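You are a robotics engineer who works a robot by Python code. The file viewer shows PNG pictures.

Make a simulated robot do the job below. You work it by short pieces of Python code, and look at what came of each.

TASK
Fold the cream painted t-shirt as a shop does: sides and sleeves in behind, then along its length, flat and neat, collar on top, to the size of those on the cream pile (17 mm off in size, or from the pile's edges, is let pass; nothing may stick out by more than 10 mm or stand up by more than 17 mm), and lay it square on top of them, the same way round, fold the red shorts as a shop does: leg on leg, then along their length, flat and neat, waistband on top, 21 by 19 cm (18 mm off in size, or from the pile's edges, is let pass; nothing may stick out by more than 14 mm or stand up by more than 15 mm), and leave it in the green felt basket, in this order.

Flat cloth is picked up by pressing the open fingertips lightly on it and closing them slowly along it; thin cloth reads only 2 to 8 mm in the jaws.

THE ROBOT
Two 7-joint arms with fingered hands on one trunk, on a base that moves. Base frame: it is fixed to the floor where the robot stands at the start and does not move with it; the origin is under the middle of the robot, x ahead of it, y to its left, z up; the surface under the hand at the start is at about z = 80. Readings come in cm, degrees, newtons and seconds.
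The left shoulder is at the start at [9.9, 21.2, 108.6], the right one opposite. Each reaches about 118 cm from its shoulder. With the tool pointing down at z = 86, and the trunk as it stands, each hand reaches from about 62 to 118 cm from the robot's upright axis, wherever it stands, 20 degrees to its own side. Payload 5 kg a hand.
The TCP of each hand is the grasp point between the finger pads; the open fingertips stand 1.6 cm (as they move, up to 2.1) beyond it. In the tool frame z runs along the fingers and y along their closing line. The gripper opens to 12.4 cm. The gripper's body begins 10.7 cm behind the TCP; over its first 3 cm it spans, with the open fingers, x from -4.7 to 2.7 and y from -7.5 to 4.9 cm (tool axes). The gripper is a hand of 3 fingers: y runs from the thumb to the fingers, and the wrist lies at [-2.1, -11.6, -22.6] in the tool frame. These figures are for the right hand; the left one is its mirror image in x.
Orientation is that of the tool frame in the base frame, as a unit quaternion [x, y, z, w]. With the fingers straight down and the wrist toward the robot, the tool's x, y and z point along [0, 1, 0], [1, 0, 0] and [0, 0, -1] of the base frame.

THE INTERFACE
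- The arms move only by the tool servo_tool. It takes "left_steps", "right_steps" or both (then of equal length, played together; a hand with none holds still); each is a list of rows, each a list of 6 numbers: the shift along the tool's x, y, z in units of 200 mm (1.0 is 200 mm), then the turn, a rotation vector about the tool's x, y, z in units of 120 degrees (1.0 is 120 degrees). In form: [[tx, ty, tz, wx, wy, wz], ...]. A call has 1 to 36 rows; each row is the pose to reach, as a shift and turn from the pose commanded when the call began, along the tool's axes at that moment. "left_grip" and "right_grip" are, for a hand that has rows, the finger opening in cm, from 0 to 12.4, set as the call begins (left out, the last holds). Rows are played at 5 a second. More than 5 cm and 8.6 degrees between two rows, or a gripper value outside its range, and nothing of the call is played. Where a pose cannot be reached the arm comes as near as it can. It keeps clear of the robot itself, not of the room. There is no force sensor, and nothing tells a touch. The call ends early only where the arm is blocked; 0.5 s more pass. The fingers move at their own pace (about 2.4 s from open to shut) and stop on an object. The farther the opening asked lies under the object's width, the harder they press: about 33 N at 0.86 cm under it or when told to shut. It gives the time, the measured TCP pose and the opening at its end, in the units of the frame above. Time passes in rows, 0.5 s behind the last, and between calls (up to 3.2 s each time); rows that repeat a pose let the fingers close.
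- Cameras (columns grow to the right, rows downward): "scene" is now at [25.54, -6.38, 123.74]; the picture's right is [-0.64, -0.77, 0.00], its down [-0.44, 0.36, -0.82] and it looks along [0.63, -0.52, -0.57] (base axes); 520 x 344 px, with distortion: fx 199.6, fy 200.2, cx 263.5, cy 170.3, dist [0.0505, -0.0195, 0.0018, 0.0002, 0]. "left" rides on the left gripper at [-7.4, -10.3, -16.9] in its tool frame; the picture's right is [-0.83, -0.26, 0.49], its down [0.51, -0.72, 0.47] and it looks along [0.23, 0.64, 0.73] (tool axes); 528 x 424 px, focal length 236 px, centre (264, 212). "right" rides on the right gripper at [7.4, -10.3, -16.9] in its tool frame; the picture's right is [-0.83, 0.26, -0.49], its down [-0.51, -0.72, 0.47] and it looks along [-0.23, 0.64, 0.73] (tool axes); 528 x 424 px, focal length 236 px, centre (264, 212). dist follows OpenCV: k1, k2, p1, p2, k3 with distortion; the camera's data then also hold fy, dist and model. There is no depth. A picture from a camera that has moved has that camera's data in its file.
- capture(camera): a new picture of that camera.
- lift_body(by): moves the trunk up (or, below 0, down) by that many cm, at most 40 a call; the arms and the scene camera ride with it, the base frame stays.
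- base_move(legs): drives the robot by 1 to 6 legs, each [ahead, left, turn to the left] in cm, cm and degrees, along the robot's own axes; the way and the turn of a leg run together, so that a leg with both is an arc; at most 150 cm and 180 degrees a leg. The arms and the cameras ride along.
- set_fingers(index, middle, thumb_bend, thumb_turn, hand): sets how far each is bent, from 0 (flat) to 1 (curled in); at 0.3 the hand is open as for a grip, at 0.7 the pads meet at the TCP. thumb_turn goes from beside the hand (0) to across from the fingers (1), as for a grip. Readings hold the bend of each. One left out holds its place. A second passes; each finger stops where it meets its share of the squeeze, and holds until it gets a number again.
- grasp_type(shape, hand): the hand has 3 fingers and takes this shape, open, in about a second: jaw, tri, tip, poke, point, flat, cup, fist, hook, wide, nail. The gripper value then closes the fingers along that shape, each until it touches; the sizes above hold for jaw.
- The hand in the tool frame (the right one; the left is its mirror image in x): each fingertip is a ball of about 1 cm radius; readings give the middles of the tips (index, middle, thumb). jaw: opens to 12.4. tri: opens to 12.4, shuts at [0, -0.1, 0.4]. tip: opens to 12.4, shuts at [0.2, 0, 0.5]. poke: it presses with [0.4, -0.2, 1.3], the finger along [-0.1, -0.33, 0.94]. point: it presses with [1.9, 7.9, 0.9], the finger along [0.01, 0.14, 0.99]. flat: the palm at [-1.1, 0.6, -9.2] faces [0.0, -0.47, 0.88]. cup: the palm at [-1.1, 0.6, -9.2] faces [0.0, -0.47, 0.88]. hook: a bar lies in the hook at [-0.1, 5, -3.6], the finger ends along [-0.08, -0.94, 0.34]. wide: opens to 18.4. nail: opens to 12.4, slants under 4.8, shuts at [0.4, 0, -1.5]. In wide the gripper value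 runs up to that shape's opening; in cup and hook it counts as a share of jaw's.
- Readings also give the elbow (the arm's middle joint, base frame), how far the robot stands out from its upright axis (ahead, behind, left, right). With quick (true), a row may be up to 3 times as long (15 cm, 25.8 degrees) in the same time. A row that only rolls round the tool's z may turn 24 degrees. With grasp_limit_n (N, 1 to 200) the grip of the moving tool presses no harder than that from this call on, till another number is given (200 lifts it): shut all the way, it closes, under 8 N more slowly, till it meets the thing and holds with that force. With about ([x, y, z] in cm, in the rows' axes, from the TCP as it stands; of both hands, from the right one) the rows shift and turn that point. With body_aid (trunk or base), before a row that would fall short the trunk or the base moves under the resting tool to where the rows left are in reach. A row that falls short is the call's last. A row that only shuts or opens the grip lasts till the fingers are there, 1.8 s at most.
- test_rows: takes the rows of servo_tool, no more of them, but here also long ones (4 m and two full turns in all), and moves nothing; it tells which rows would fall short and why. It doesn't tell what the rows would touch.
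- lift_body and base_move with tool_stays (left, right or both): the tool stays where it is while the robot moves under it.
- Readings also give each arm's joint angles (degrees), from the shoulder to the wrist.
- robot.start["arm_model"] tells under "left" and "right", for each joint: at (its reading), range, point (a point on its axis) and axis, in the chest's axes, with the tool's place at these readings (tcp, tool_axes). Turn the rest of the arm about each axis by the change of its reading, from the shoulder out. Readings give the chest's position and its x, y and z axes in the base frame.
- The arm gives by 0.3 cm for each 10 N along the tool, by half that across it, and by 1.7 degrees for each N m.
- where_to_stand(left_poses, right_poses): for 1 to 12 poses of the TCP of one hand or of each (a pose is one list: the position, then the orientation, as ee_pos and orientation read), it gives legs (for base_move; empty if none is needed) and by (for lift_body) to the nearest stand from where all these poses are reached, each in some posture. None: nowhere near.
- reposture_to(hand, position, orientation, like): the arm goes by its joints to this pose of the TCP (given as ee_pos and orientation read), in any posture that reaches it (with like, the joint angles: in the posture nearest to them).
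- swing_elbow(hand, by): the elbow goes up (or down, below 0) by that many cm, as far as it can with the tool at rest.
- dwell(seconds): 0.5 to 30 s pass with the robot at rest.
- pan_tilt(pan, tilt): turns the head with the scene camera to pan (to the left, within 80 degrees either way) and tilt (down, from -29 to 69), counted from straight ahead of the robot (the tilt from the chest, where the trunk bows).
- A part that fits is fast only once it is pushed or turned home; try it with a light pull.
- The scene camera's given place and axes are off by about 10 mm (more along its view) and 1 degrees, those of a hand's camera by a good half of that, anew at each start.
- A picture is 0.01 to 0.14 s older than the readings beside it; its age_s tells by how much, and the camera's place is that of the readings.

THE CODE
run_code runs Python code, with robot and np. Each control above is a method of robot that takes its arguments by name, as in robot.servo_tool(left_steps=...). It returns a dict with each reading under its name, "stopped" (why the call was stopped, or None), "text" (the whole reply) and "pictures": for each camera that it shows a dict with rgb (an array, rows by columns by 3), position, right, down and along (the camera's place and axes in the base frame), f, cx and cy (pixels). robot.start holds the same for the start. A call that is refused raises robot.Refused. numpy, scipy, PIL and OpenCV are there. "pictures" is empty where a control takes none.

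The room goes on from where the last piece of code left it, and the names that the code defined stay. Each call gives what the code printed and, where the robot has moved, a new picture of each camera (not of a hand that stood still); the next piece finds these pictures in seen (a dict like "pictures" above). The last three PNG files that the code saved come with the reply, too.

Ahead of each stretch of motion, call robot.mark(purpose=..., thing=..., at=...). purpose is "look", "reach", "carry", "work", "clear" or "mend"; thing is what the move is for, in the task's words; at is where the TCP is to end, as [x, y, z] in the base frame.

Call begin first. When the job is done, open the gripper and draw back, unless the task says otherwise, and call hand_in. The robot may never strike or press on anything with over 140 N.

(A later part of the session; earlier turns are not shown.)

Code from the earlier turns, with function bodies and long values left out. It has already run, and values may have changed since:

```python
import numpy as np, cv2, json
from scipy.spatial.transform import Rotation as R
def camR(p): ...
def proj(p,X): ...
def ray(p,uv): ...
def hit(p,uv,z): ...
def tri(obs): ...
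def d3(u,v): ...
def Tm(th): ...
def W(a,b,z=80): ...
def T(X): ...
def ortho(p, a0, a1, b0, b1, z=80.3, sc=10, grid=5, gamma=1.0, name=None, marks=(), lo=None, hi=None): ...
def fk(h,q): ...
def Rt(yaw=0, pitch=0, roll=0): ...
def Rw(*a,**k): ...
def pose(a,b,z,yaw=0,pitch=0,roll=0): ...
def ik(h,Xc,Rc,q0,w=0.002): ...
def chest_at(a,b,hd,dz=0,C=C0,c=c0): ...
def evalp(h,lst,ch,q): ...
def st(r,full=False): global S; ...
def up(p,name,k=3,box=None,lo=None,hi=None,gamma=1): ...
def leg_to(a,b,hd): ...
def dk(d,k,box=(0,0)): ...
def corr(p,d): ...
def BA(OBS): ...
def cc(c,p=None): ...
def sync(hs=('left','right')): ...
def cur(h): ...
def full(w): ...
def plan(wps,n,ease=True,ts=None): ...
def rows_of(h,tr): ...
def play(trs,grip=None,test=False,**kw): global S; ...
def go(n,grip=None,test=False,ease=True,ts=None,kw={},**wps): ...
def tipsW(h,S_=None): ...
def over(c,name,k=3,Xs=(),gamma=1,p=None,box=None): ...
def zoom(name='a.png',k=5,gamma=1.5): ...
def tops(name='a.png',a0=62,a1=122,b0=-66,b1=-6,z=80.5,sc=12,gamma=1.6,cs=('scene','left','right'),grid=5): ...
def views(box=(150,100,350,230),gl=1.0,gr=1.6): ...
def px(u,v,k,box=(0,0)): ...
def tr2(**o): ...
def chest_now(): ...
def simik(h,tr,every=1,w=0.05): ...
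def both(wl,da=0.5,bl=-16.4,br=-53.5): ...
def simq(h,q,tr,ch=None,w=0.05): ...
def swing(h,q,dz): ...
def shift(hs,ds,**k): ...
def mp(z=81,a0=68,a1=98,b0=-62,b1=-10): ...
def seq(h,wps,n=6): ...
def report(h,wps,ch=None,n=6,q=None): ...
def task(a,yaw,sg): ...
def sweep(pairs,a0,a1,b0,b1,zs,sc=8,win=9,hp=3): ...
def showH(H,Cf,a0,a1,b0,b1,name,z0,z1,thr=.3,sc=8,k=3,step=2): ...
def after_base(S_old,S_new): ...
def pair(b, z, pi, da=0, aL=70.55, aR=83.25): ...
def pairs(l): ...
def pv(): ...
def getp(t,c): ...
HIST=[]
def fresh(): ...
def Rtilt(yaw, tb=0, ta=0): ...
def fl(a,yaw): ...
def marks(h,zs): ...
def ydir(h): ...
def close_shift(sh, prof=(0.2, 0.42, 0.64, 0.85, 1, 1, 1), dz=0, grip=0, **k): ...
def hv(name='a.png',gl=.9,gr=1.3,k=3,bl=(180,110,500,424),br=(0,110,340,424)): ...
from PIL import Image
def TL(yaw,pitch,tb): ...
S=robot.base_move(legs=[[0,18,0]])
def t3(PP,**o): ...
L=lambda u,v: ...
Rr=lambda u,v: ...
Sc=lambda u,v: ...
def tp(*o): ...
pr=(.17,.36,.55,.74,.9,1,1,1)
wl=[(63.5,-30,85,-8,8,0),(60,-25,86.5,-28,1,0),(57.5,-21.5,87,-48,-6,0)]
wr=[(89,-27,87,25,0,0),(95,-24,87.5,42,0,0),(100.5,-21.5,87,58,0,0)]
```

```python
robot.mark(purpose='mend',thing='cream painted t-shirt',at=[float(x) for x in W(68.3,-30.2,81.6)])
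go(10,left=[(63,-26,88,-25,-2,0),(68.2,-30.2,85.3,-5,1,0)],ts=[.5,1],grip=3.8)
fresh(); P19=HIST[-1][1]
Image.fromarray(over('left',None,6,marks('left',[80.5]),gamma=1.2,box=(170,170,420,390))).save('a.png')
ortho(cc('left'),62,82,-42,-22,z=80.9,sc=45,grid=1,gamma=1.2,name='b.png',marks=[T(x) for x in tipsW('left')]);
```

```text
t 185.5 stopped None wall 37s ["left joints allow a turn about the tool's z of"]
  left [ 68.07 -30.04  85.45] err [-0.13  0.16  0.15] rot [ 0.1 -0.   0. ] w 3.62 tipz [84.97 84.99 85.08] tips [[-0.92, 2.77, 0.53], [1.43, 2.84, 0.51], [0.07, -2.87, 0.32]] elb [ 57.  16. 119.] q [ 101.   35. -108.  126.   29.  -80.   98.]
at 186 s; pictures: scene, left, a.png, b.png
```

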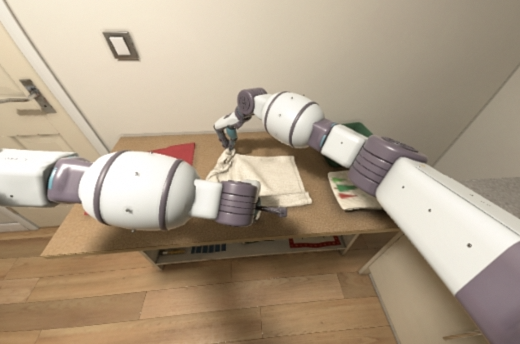

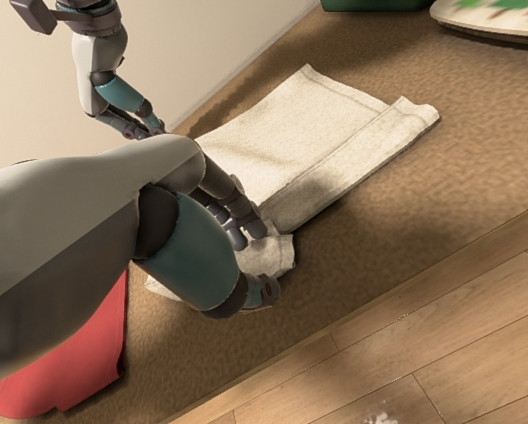

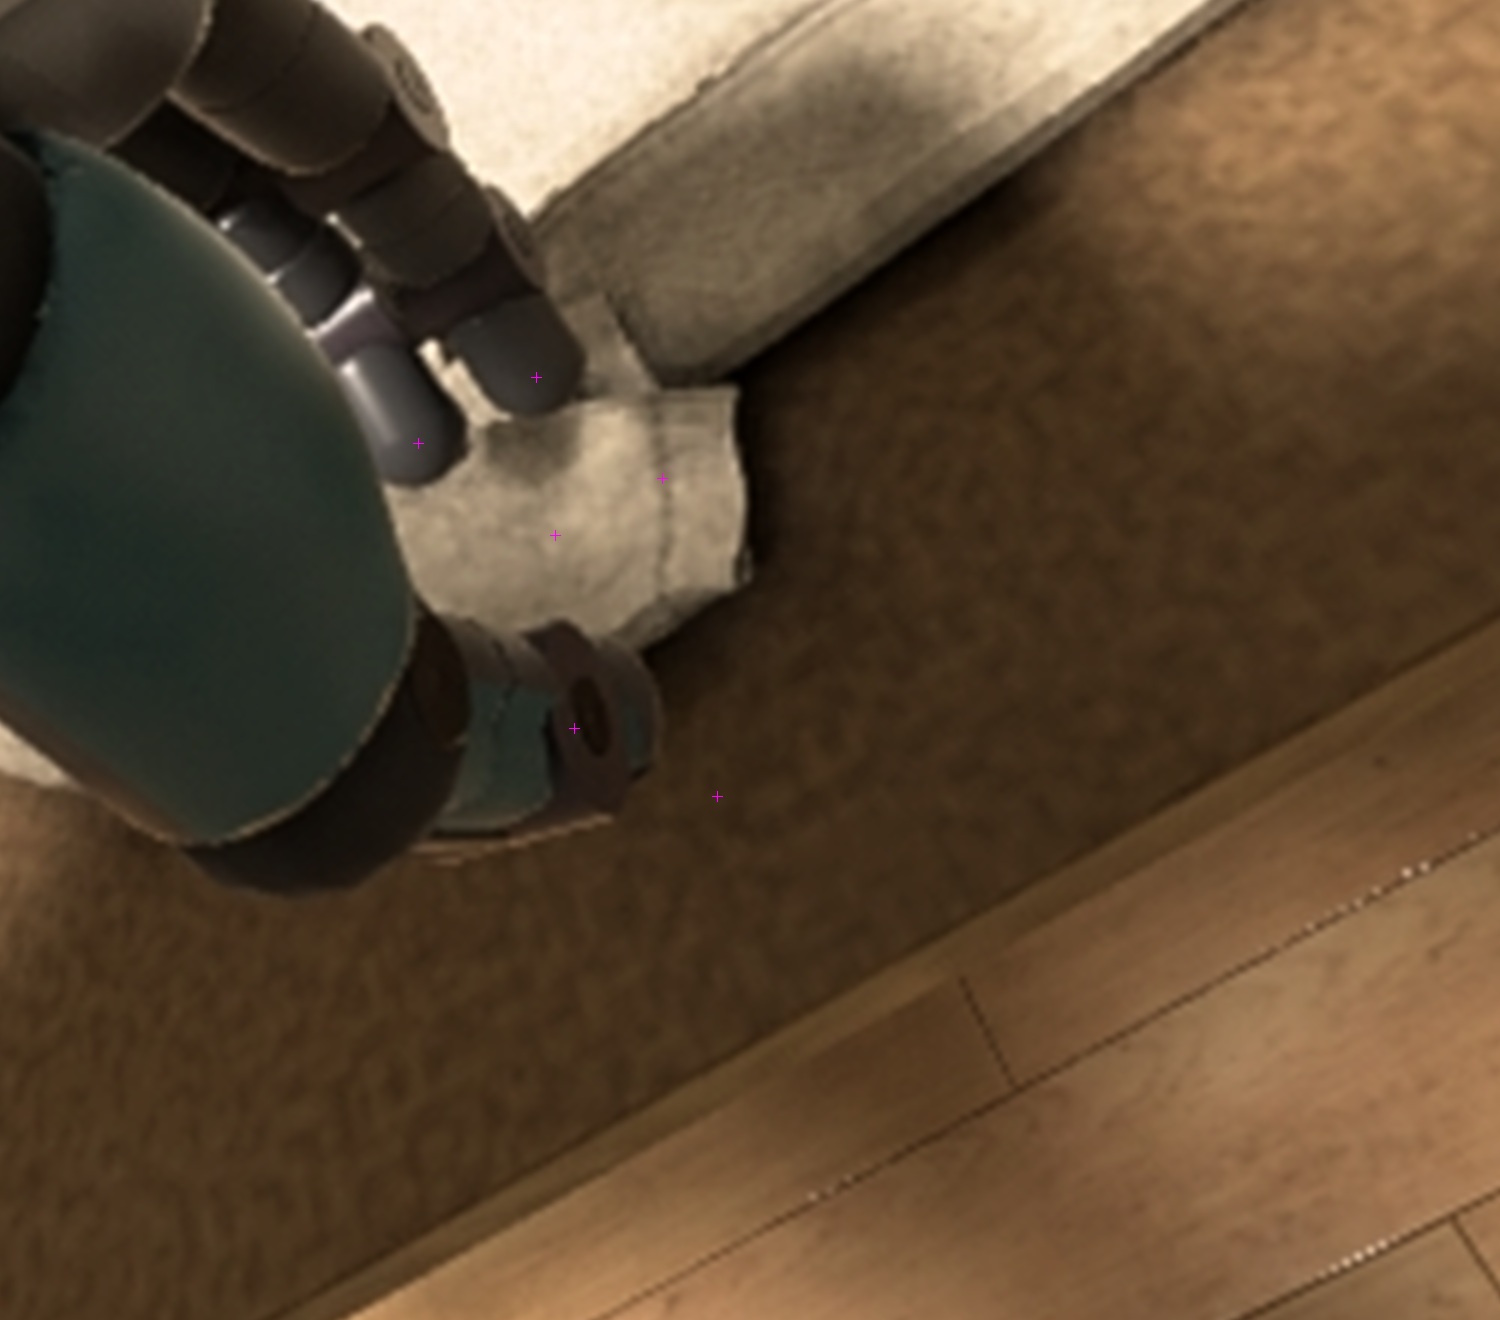

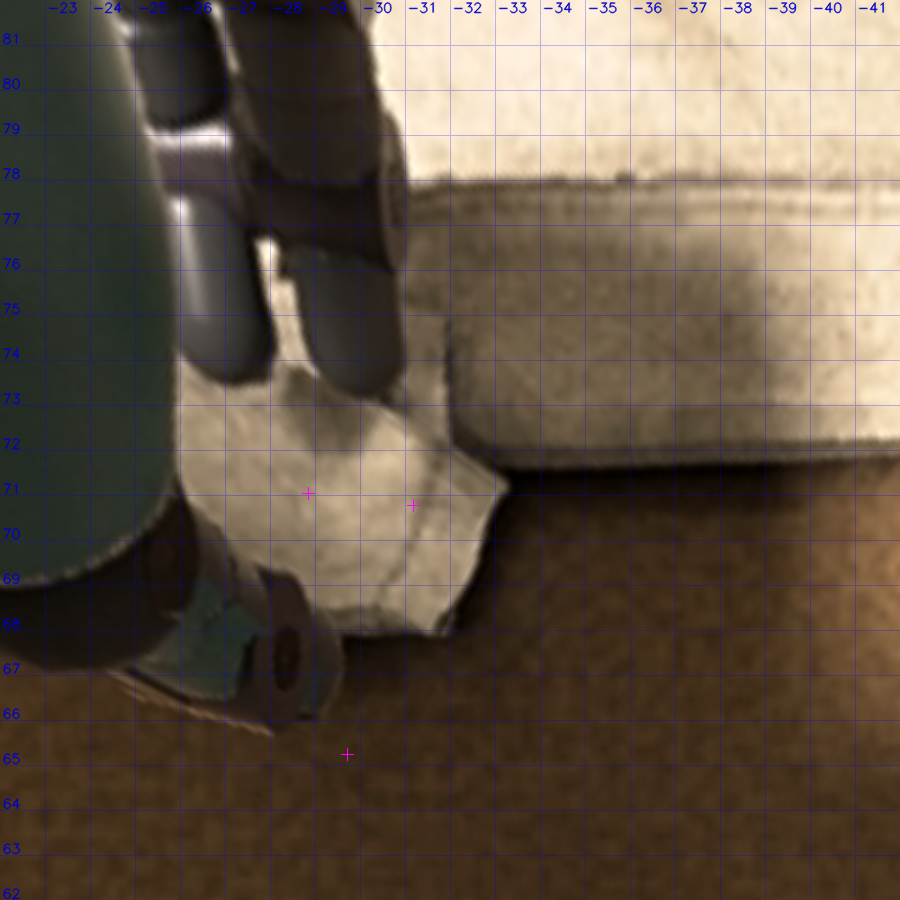

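```python
go(4,left=[(67.85,-30.5,81.55,-5,1,0)])
close_shift({'left':-0.9},prof=(.25,.5,.75,1,1,1,1),dz=0.12,grasp_limit_n=16)
fresh(); P20=HIST[-1][1]
Image.fromarray(over('left',None,7,gamma=.9,box=(190,190,370,350))).save('a.png')
```

```text
t 186.6 stopped None wall 21s ["left joints allow a turn about the tool's z of"]
  left [ 67.82 -30.36  81.85] err [-0.03  0.14  0.3 ] rot [-0.2 -0.   0. ] w 3.61 tipz [81.45 81.52 81.47] tips [[-0.81, 2.85, 0.46], [1.53, 2.76, 0.39], [0.07, -2.87, 0.32]] elb [ 57.  15. 117.] q [  98.   34. -109.  124.   25.  -79.  100.]
t 188.5 stopped None wall 45s ["left joints allow a turn about the tool's z of"]
  left [ 67.06 -30.28  81.97] err [0.1  0.14 0.3 ] rot [0.  0.1 0.2] w 0.0 tipz [81.4  81.46 81.52] tips [[-0.98, 0.78, 0.58], [1.5, 0.95, 0.53], [0.05, -1.19, 0.43]] elb [ 57.  15. 117.] q [  99.   34. -110.  125.   25.  -79.  100.]
at 189 s; pictures: scene, left, a.png
```

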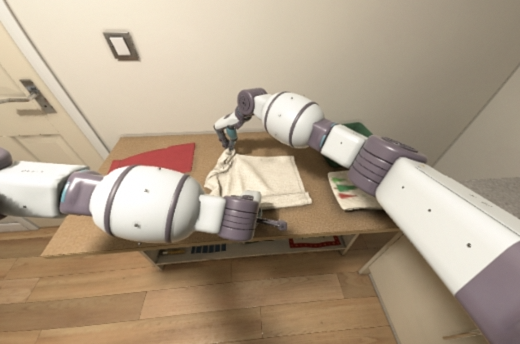

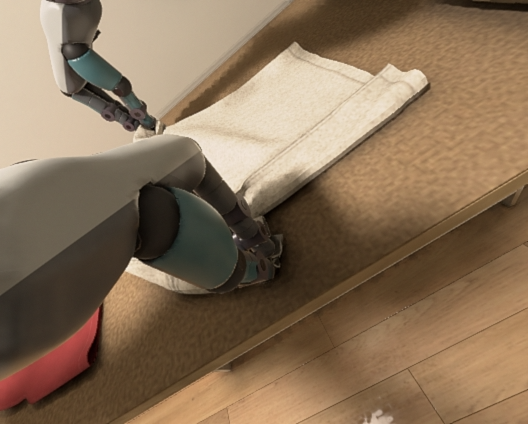

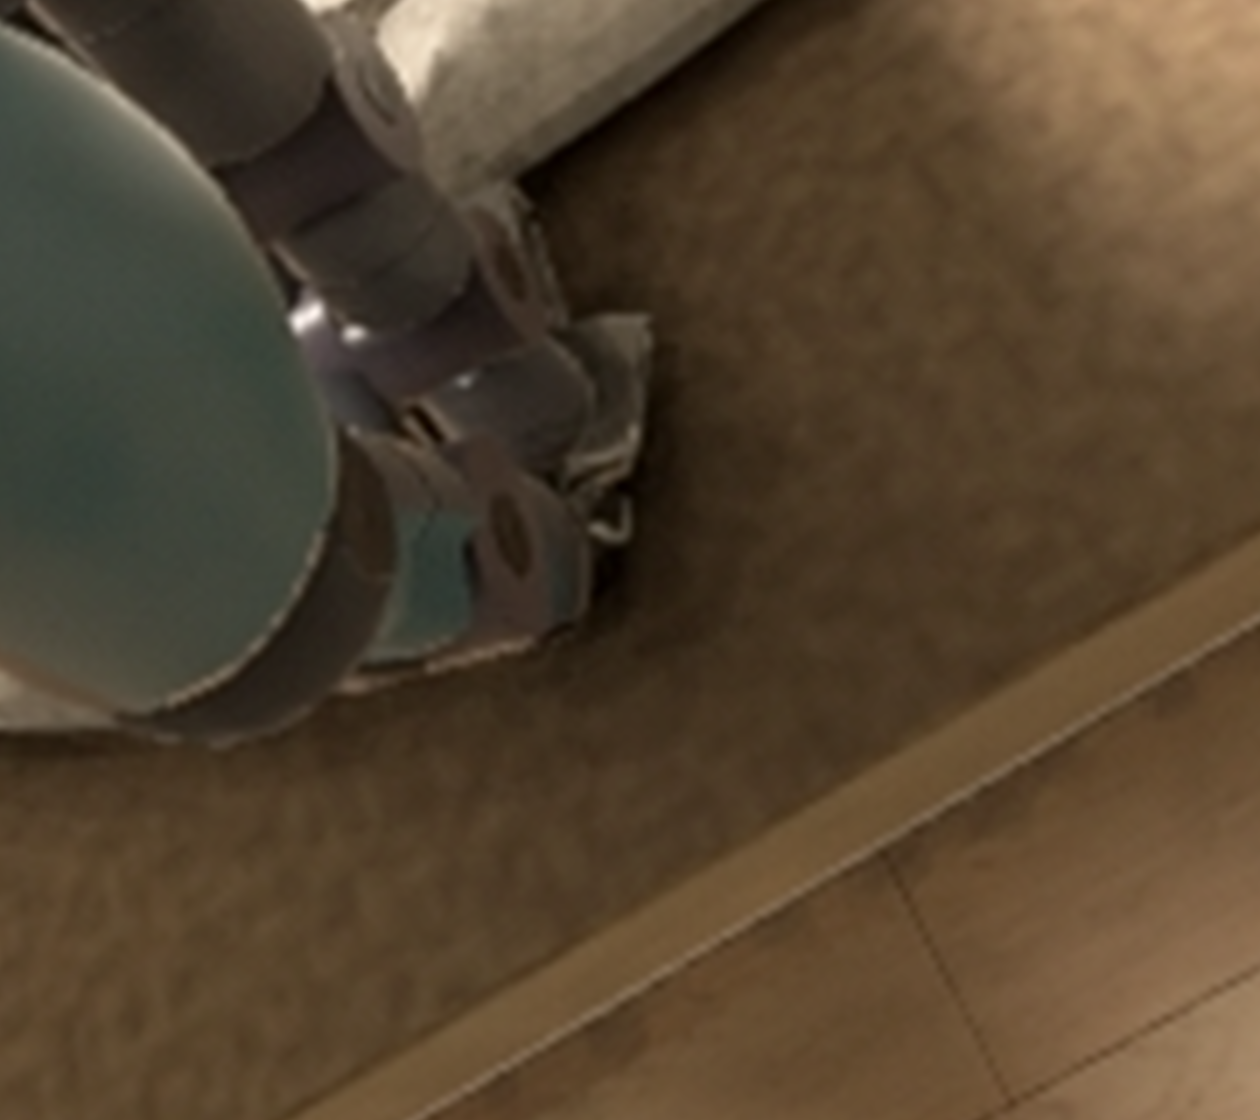

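```python
robot.mark(purpose='mend',thing='cream painted t-shirt',at=[float(x) for x in W(61.5,-20,86)])
wl=[(66,-28.5,84.5,-10,1,0),(63.5,-24,86,-25,-1,0),(61.5,-20,86,-42,-4,0)]; wr=[(101,-21.8,86.7,58,0,0),(102.5,-22.3,86.2,58,0,0),(104,-23,85.6,58,0,0)]
go(12,left=wl,right=wr,ts=[.3,.65,1])
fresh(); P21=HIST[-1][1]
Image.fromarray(np.hstack([over('left',None,2,gamma=1.4,box=(60,0,528,424)),over('right',None,2,gamma=1.8,box=(0,0,500,424))])).save('a.png')
ortho(cc('scene'),50,112,-62,-4,z=81.3,sc=18,grid=2,gamma=1.6,name='c.png');
```

```text
t 191.7 stopped None wall 47s ["left joints allow a turn about the tool's z of", "right joints allow a turn about the tool's z of"]
  left [ 61.55 -19.91  86.02] err [0.05 0.09 0.02] rot [ 0.2 -0.   0.1] w 0.0 tipz [85.54 85.47 85.74] tips [[-0.91, 0.63, 0.44], [1.59, 0.52, 0.51], [0.19, -0.5, 0.32]] elb [ 48.  28. 127.] q [ 114.   53. -122.  133.   39.  -46.   58.]
  right [104.25 -23.03  85.56] err [ 0.25 -0.03 -0.04] rot [-0.1 -0.1 -0.1] w 0.01 tipz [85.09 85.2  85.26] tips [[0.97, 0.31, 0.47], [-1.49, 0.4, 0.36], [-0.21, -0.89, 0.3]] elb [ 62. -56. 112.] q [ 90.  10. -68.  48.  79. -54. -30.]
at 192 s; pictures: scene, right, left, a.png, c.png
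```

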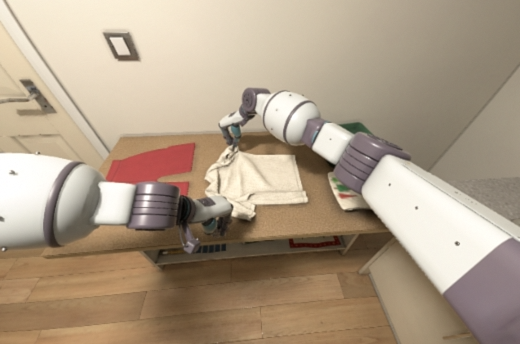

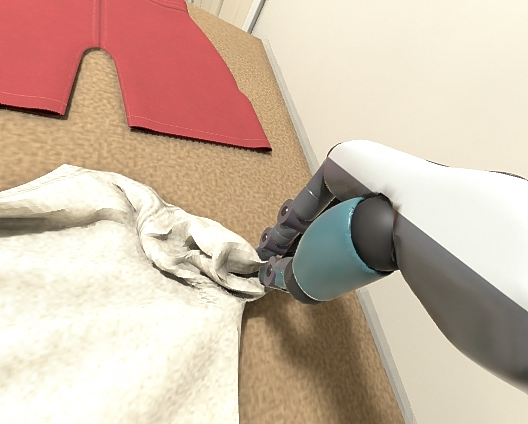

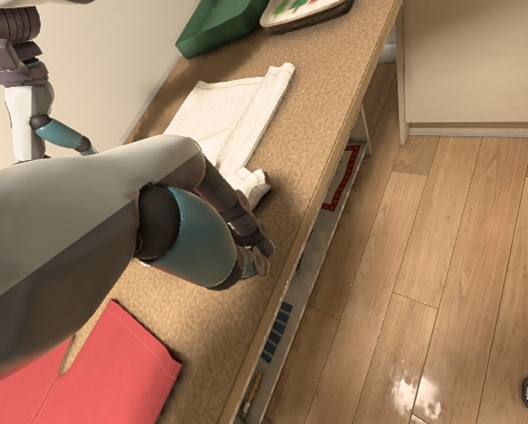

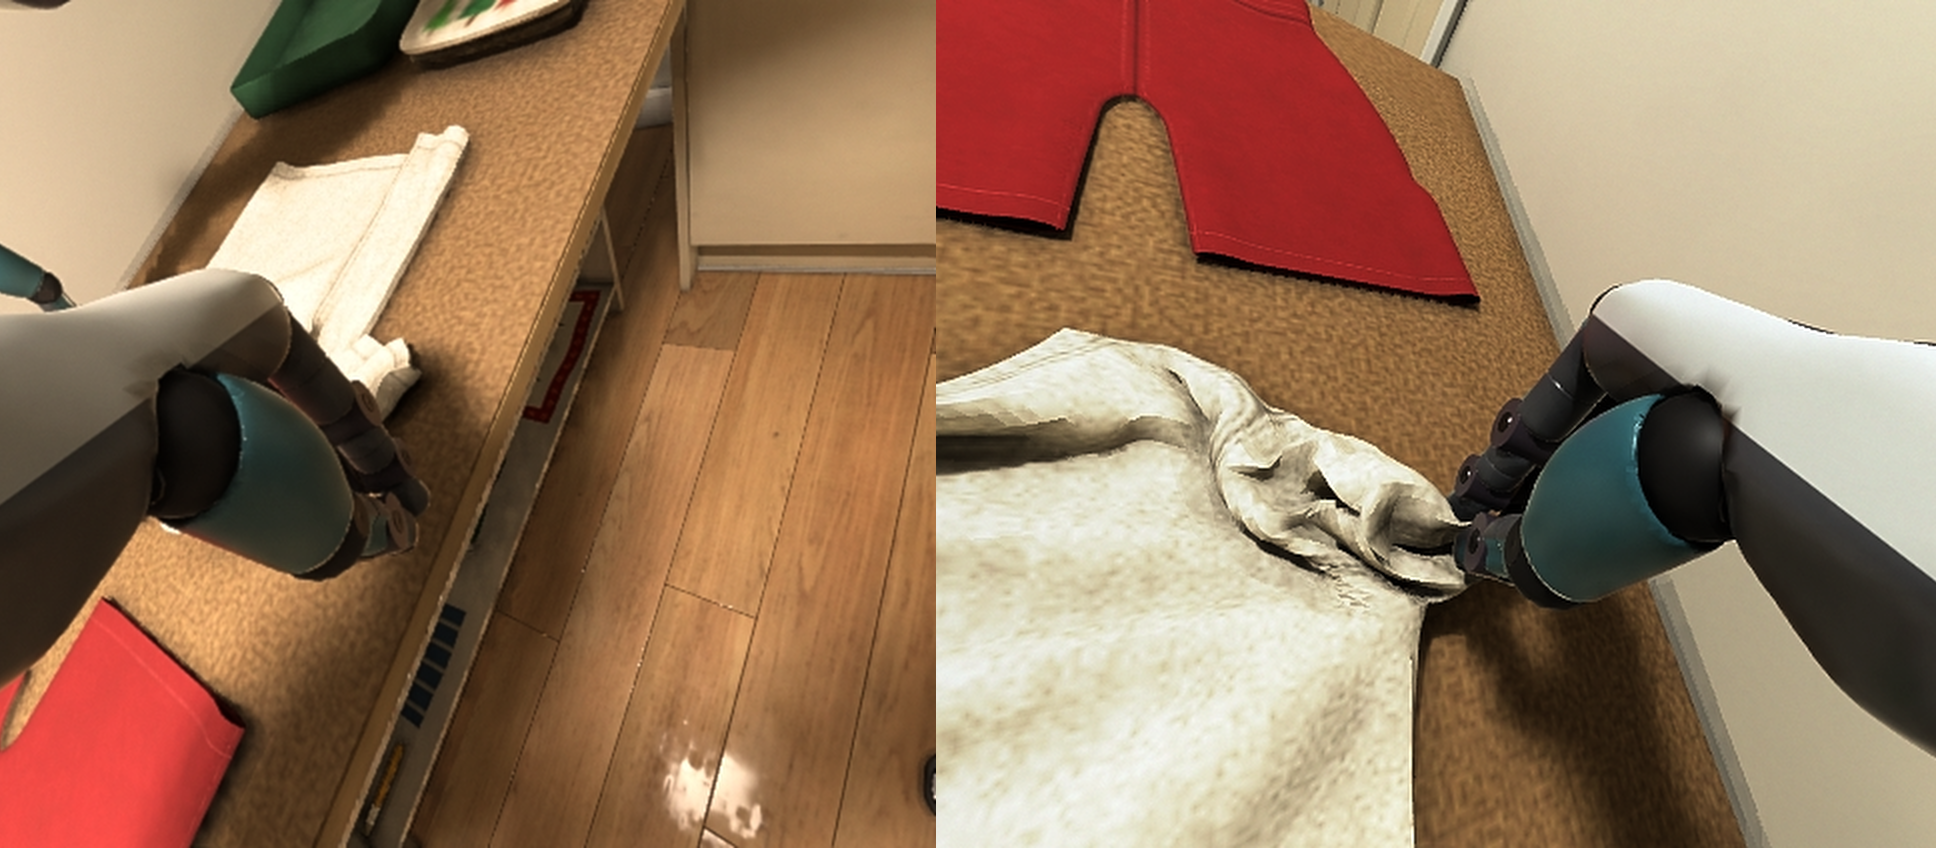

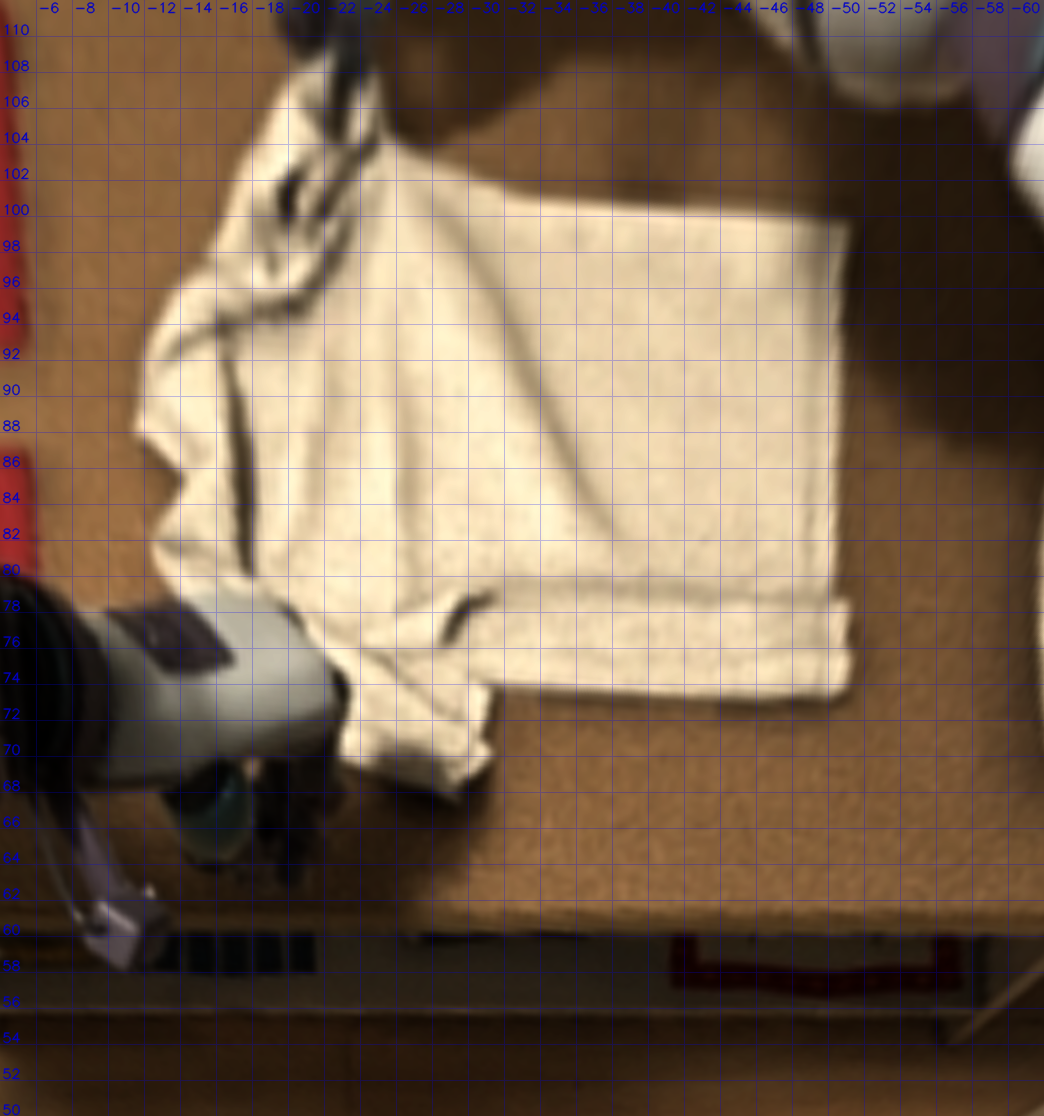

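```python
robot.mark(purpose='mend',thing='cream painted t-shirt',at=[float(x) for x in W(69.5,-26.5,81.6)])
go(8,left=[(65,-22.5,88,-30,-2,0),(69,-25.5,87.5,-15,1,0)],ts=[.5,1],grip=5.5)
fresh(); P22=HIST[-1][1]
Image.fromarray(over('left',None,6,marks('left',[80.5]),gamma=1.2,box=(170,150,420,370))).save('a.png')
Image.fromarray(np.hstack([ortho(cc('left'),62,84,-38,-16,z=81.2,sc=40,grid=1,gamma=1.2,marks=[T(x) for x in tipsW('left')]),ortho(cc('scene',P21['scene']),62,84,-38,-16,z=81.2,sc=40,grid=1,gamma=1.5)])).save('b.png')
```

```text
t 194.0 stopped None wall 30s ["left joints allow a turn about the tool's z of"]
  left [ 69.1  -25.36  87.61] err [0.1  0.14 0.11] rot [ 0.1 -0.  -0.1] w 5.4 tipz [87.26 87.18 87.14] tips [[-0.98, 3.67, 0.41], [1.56, 3.72, 0.49], [-0.03, -3.79, 0.41]] elb [ 53.  21. 124.] q [ 107.   43. -111.  128.   31.  -67.   88.]
at 194 s; pictures: scene, left, a.png, b.png
```

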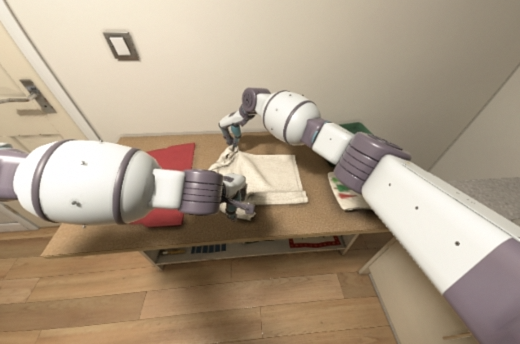

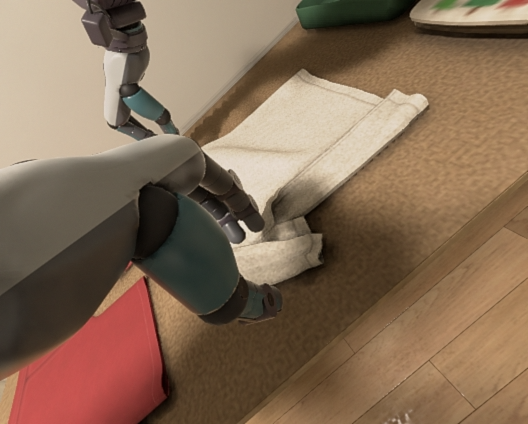

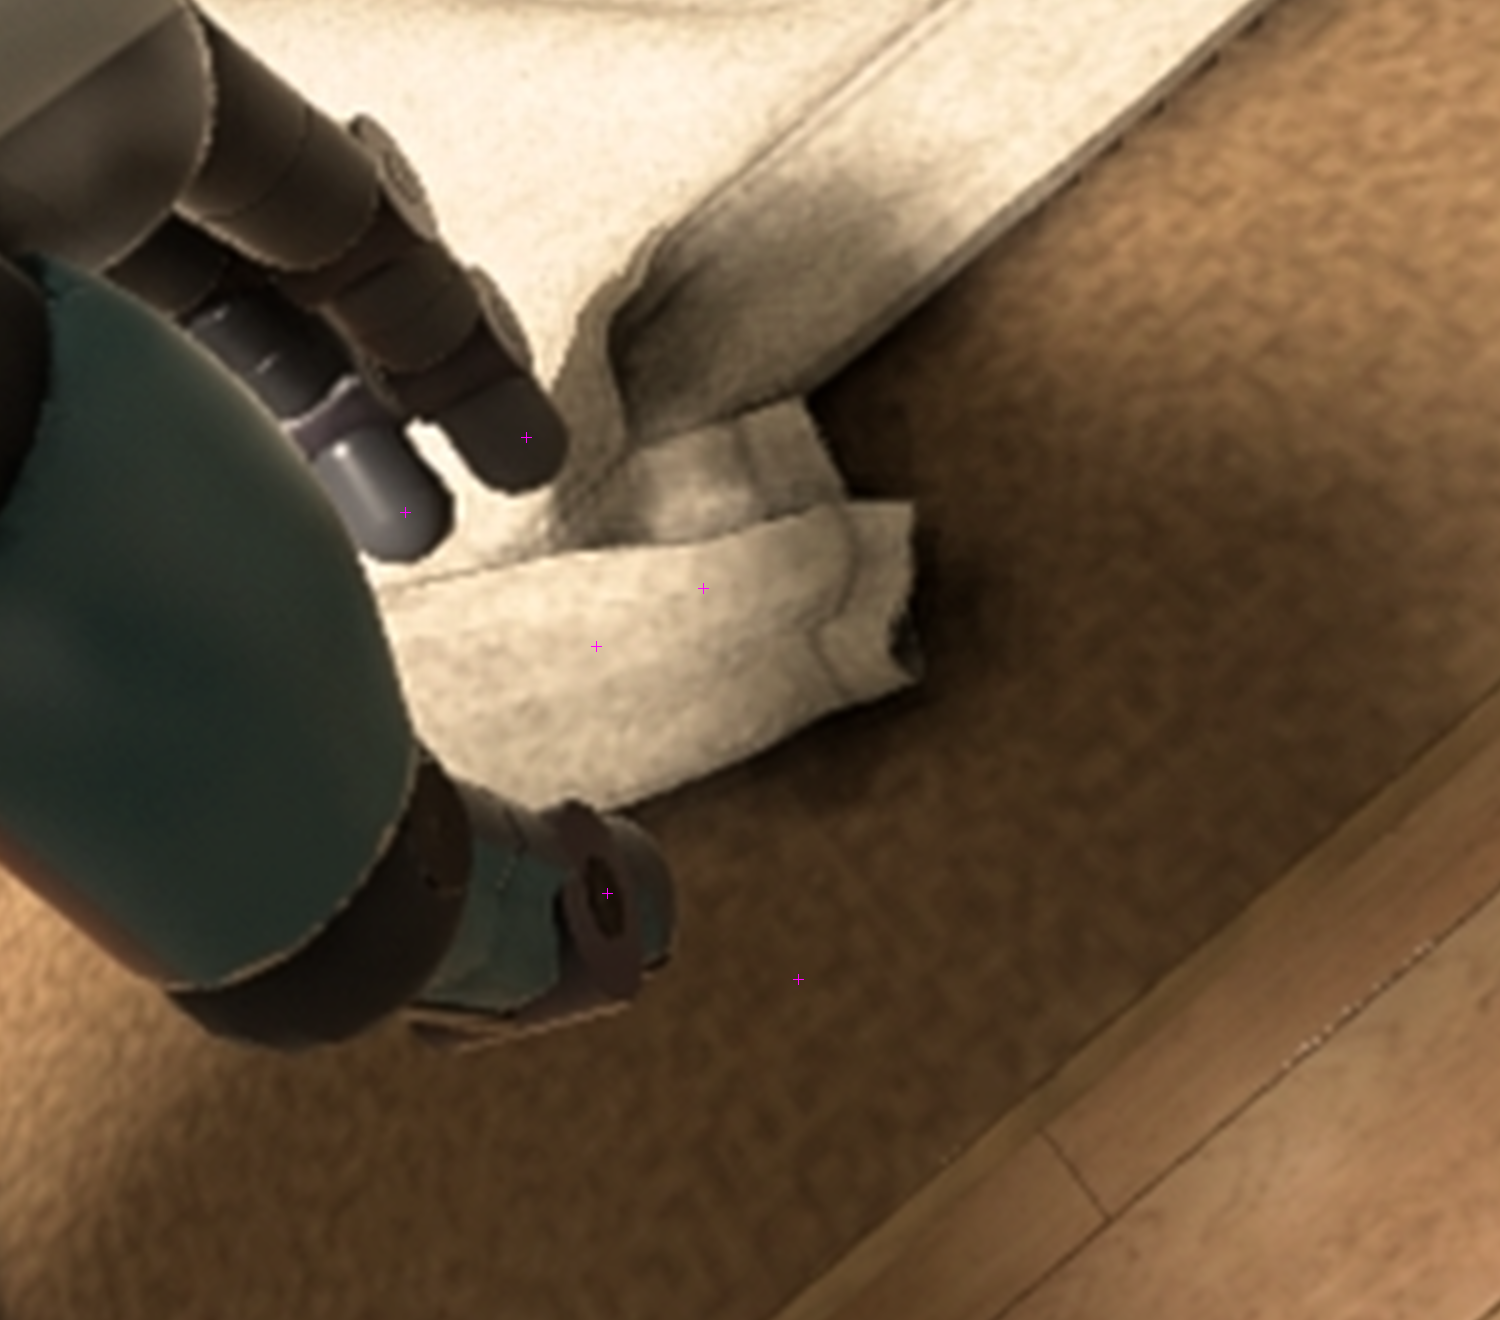

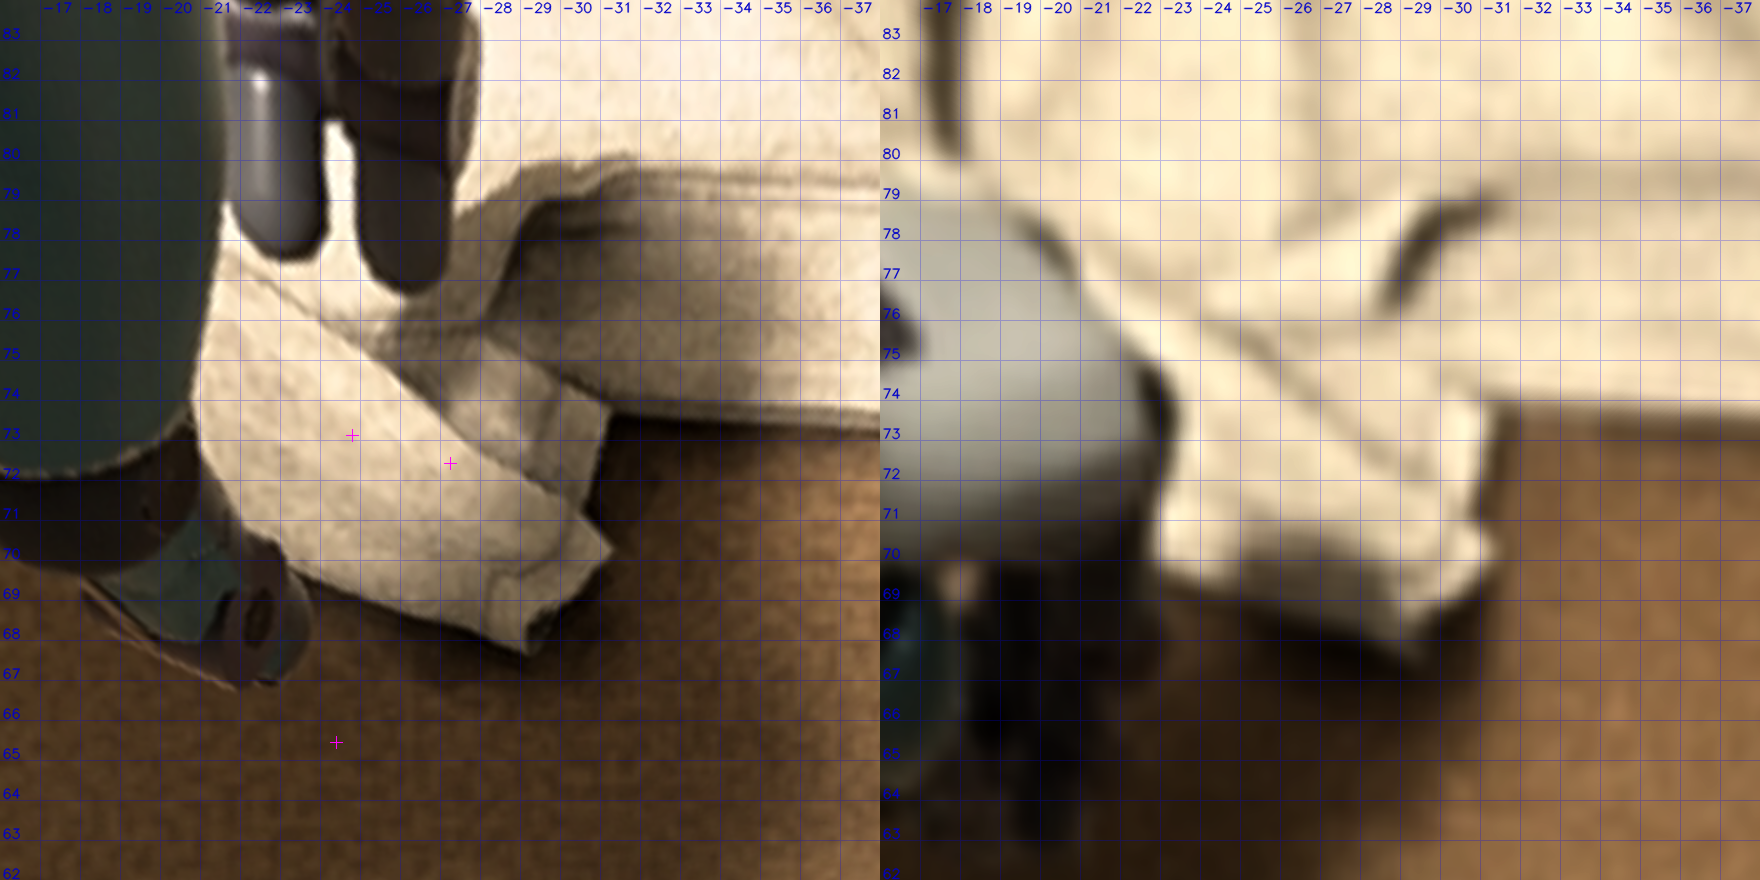

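```python
wl=[(70.6,-25.9,86.3,-70,1,0),(71.3,-26.1,84.3,-98,1,0),(71.3,-26.1,81.6,-98,1,0)]
report('left',wl+[(68,-21,86,-98,1,0),(66,-19.5,88,-105,1,0)])
go(15,left=wl,ts=[.5,.8,1],test=True)
```

```text
left (70.6, -25.9, 86.3, -70, 1, 0) [ 131.   34. -141.  116.   57.  -10.   34.] err 0.6 marg 6 elb [ 57.  16. 139.] wr [ 68. -14. 109.]
left (71.3, -26.1, 84.3, -98, 1, 0) [ 117.   38. -123.  106.  117.  -31.  -53.] err 1.1 marg 24 elb [ 56.  19. 129.] wr [ 74. -15. 107.]
left (71.3, -26.1, 81.6, -98, 1, 0) [ 112.   39. -120.  102.  119.  -33.  -59.] err 0.0 marg 27 elb [ 56.  19. 126.] wr [ 75. -15. 104.]
left (68, -21, 86, -98, 1, 0) [ 116.   47. -120.  110.  118.  -35.  -58.] err 0.0 marg 27 elb [ 52.  24. 129.] wr [ 72.  -9. 108.]
left (66, -19.5, 88, -105, 1, 0) [ 116.   50. -118.  113.  119.  -42.  -64.] err 0.0 marg 29 elb [ 50.  26. 129.] wr [ 71.  -8. 110.]
every row is in reach
left fingertips at the last pose, as now bent (base frame): [[52.3, -54.9, 81.2], [54.5, -56.2, 81.2], [57.0, -49.0, 81.2]]
at 194 s; pictures: scene
```

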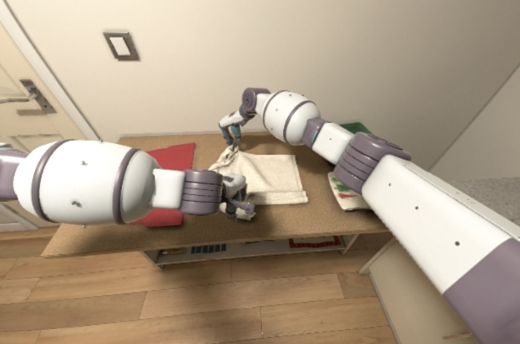

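```python
for pm,rm in ((-15,0),(-25,0),(0,20),(-12,15),(0,-20)):
    wl=[(70,-25.7,88,-45,pm*.7,rm*.7),(70.8,-25.9,87.5,-78,pm,rm),(71.3,-26.1,85,-98,pm*.2,rm*.2),(71.3,-26.1,81.6,-98,1,0)]
    tr=plan({'left':wl},18,ts=[.3,.55,.8,1])['left']
    o=simq('left',S['left_joint angles'],tr)
    Q=np.array([x[0] for x in o]); print(pm,rm,'maxstep',np.abs(np.diff(Q,axis=0)).max(0).round(0),'q6min',Q[:,5].max().round(0),'elbz',max(x[3][3][2] for x in o).round(0),Q[-1].round(0),'err',max(x[1] for x in o).round(1))
```

```text
-15 0 maxstep [ 4.  2.  4.  3. 11.  4. 21.] q6min -41.0 elbz 130.0 [ 101.   42. -106.  102.  108.  -41.  -53.] err 0.3
-25 0 maxstep [ 5.  4.  4.  4.  9.  5. 17.] q6min -43.0 elbz 130.0 [  99.   42. -103.  102.  106.  -43.  -52.] err 0.2
0 20 maxstep [ 7.  9. 12.  8. 42. 18. 42.] q6min 20.0 elbz 142.0 [ 128.   25. -146.  102.  -10.   20.   82.] err 1.6
-12 15 maxstep [ 7.  3.  8.  5. 21.  8. 27.] q6min -29.0 elbz 135.0 [ 106.   41. -112.  102.  112.  -37.  -55.] err 0.8
0 -20 maxstep [ 8.  3. 10.  8. 30. 13. 38.] q6min -24.0 elbz 130.0 [  99.   42. -102.  102.  106.  -43.  -52.] err 1.1
at 194 s; pictures: none, as the robot has not moved
```

```python
pm=-16
wl=[(70,-25.7,88,-45,pm*.7,0),(70.8,-25.9,87.5,-78,pm,0),(71.3,-26.1,85,-98,pm*.2,0),(71.3,-26.1,81.55,-98,1,0)]
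go(18,left=wl,ts=[.3,.55,.8,1])
fresh(); P23=HIST[-1][1]
close_shift({'left':-1.2},prof=(.17,.36,.55,.74,.9,1,1,1),dz=0.1,grasp_limit_n=28)
fresh(); P24=HIST[-1][1]
Image.fromarray(np.hstack([over('left',None,4,gamma=1.2,p=P23['left'],box=(170,150,410,390)),over('left',None,4,gamma=1.2,box=(170,150,410,390))])).save('a.png')
```

```text
Traceback (most recent call last):
  File "code104", line 3, in <module>
    go(18,left=wl,ts=[.3,.55,.8,1])
    ~~^^^^^^^^^^^^^^^^^^^^^^^^^^^^^
  File "code16", line 50, in go
    return play(plan(wps,n,ease,ts),grip,test,**kw)
  File "code16", line 38, in play
    t0=time.time(); r=robot.servo_tool(**args,**kw)
                      ~~~~~~~~~~~~~~~~^^^^^^^^^^^^^
Refused: row 7 steps farther than a row can; nothing moved
at 194 s; pictures: scene
```

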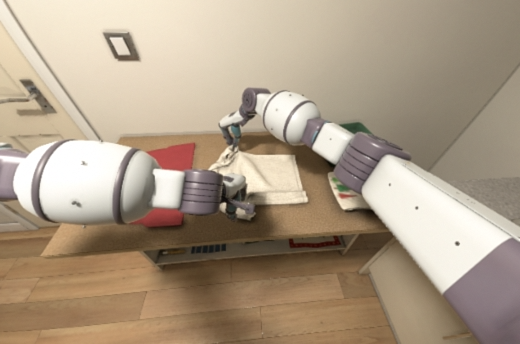

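```python
def timed(wps,v=4.0,w=7.6,ts=None,r0=2.0,r1=3.0,vend=None):
    # common timing for the hands: at most v cm and w degrees a row, eased at both ends
    N=400; D=plan(wps,N,ease=False,ts=ts); cost=np.zeros(N)
    for h,tr in D.items():
        tr=np.vstack([cur(h),tr]); D[h]=tr
        dp=np.linalg.norm(np.diff(tr[:,:3],axis=0),axis=1)
        Rs=R.from_matrix(np.array([Rt(*x[3:]) for x in tr])); da=np.degrees((Rs[:-1].inv()*Rs[1:]).magnitude())
        vv=np.full(N,v) if vend is None else np.minimum(v,vend+0.35*(dp[::-1].cumsum()[::-1]))
        cost=np.maximum(cost,np.maximum(dp/vv,da/w))
    s=np.r_[0,np.cumsum(cost+1e-9)]; Ltot=s[-1]
    n=int(np.ceil(Ltot+(r0+r1)/2)); t=(np.arange(n*20)+.5)/20
    sp=np.minimum(1,np.minimum(t/r0,(n-t)/r1)); c=np.cumsum(sp)[19::20]; c=c/c[-1]*Ltot
    return {h:np.stack([np.interp(c,s,tr[:,i]) for i in range(6)],1) for h,tr in D.items()}
def chk(trs,ch=None):
    for h,tr in trs.items():
        o=simq(h,S[h+'_joint angles'],tr,ch); Q=np.array([x[0] for x in o])
        print(h,len(tr),'rows; maxstep',np.abs(np.diff(Q,axis=0)).max().round(0),'|q6|min',np.abs(Q[:,5]).min().round(0),'err',max(x[1] for x in o).round(1),'marg',min(x[2] for x in o).round(0),'end',Q[-1].round(0),'elb',o[-1][3][3].round(0))
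trs=timed({'left':wl},ts=[.3,.55,.8,1],vend=.6); chk(trs)
play(trs)
fresh(); P23=HIST[-1][1]
close_shift({'left':-1.2},prof=(.17,.36,.55,.74,.9,1,1,1),dz=0.1,grasp_limit_n=28)
fresh(); P24=HIST[-1][1]
Image.fromarray(np.hstack([over('left',None,4,gamma=1.2,p=P23['left'],box=(170,150,410,390)),over('left',None,4,gamma=1.2,box=(170,150,410,390))])).save('a.png')
```

```text
left 18 rows; maxstep 13.0 |q6|min 41.0 err 0.2 marg 16.0 end [ 102.   42. -106.  102.  108.  -41.  -53.] elb [ 54.  21. 120.]
t 198.1 stopped None wall 41s ["left joints allow a turn about the tool's z of"]
  left [ 71.34 -26.04  81.86] err [0.04 0.06 0.31] rot [ 0.  -0.1  0.1] w 5.46 tipz [81.51 81.43 81.39] tips [[-0.98, 3.67, 0.41], [1.56, 3.72, 0.49], [-0.03, -3.79, 0.41]] elb [ 55.  20. 123.] q [ 105.   41. -110.  102.  111.  -39.  -54.]
t 200.4 stopped None wall 27s ["left joints allow a turn about the tool's z of"]
  left [ 71.33 -24.91  81.93] err [-0.14 -0.    0.28] rot [-0.1  0.1  0.1] w 0.27 tipz [81.38 81.44 81.53] tips [[-0.86, 1.41, 0.58], [1.64, 0.98, 0.51], [0.04, -1.5, 0.37]] elb [ 54.  21. 122.] q [ 105.   42. -110.  102.  112.  -39.  -56.]
at 201 s; pictures: scene, left, a.png
```

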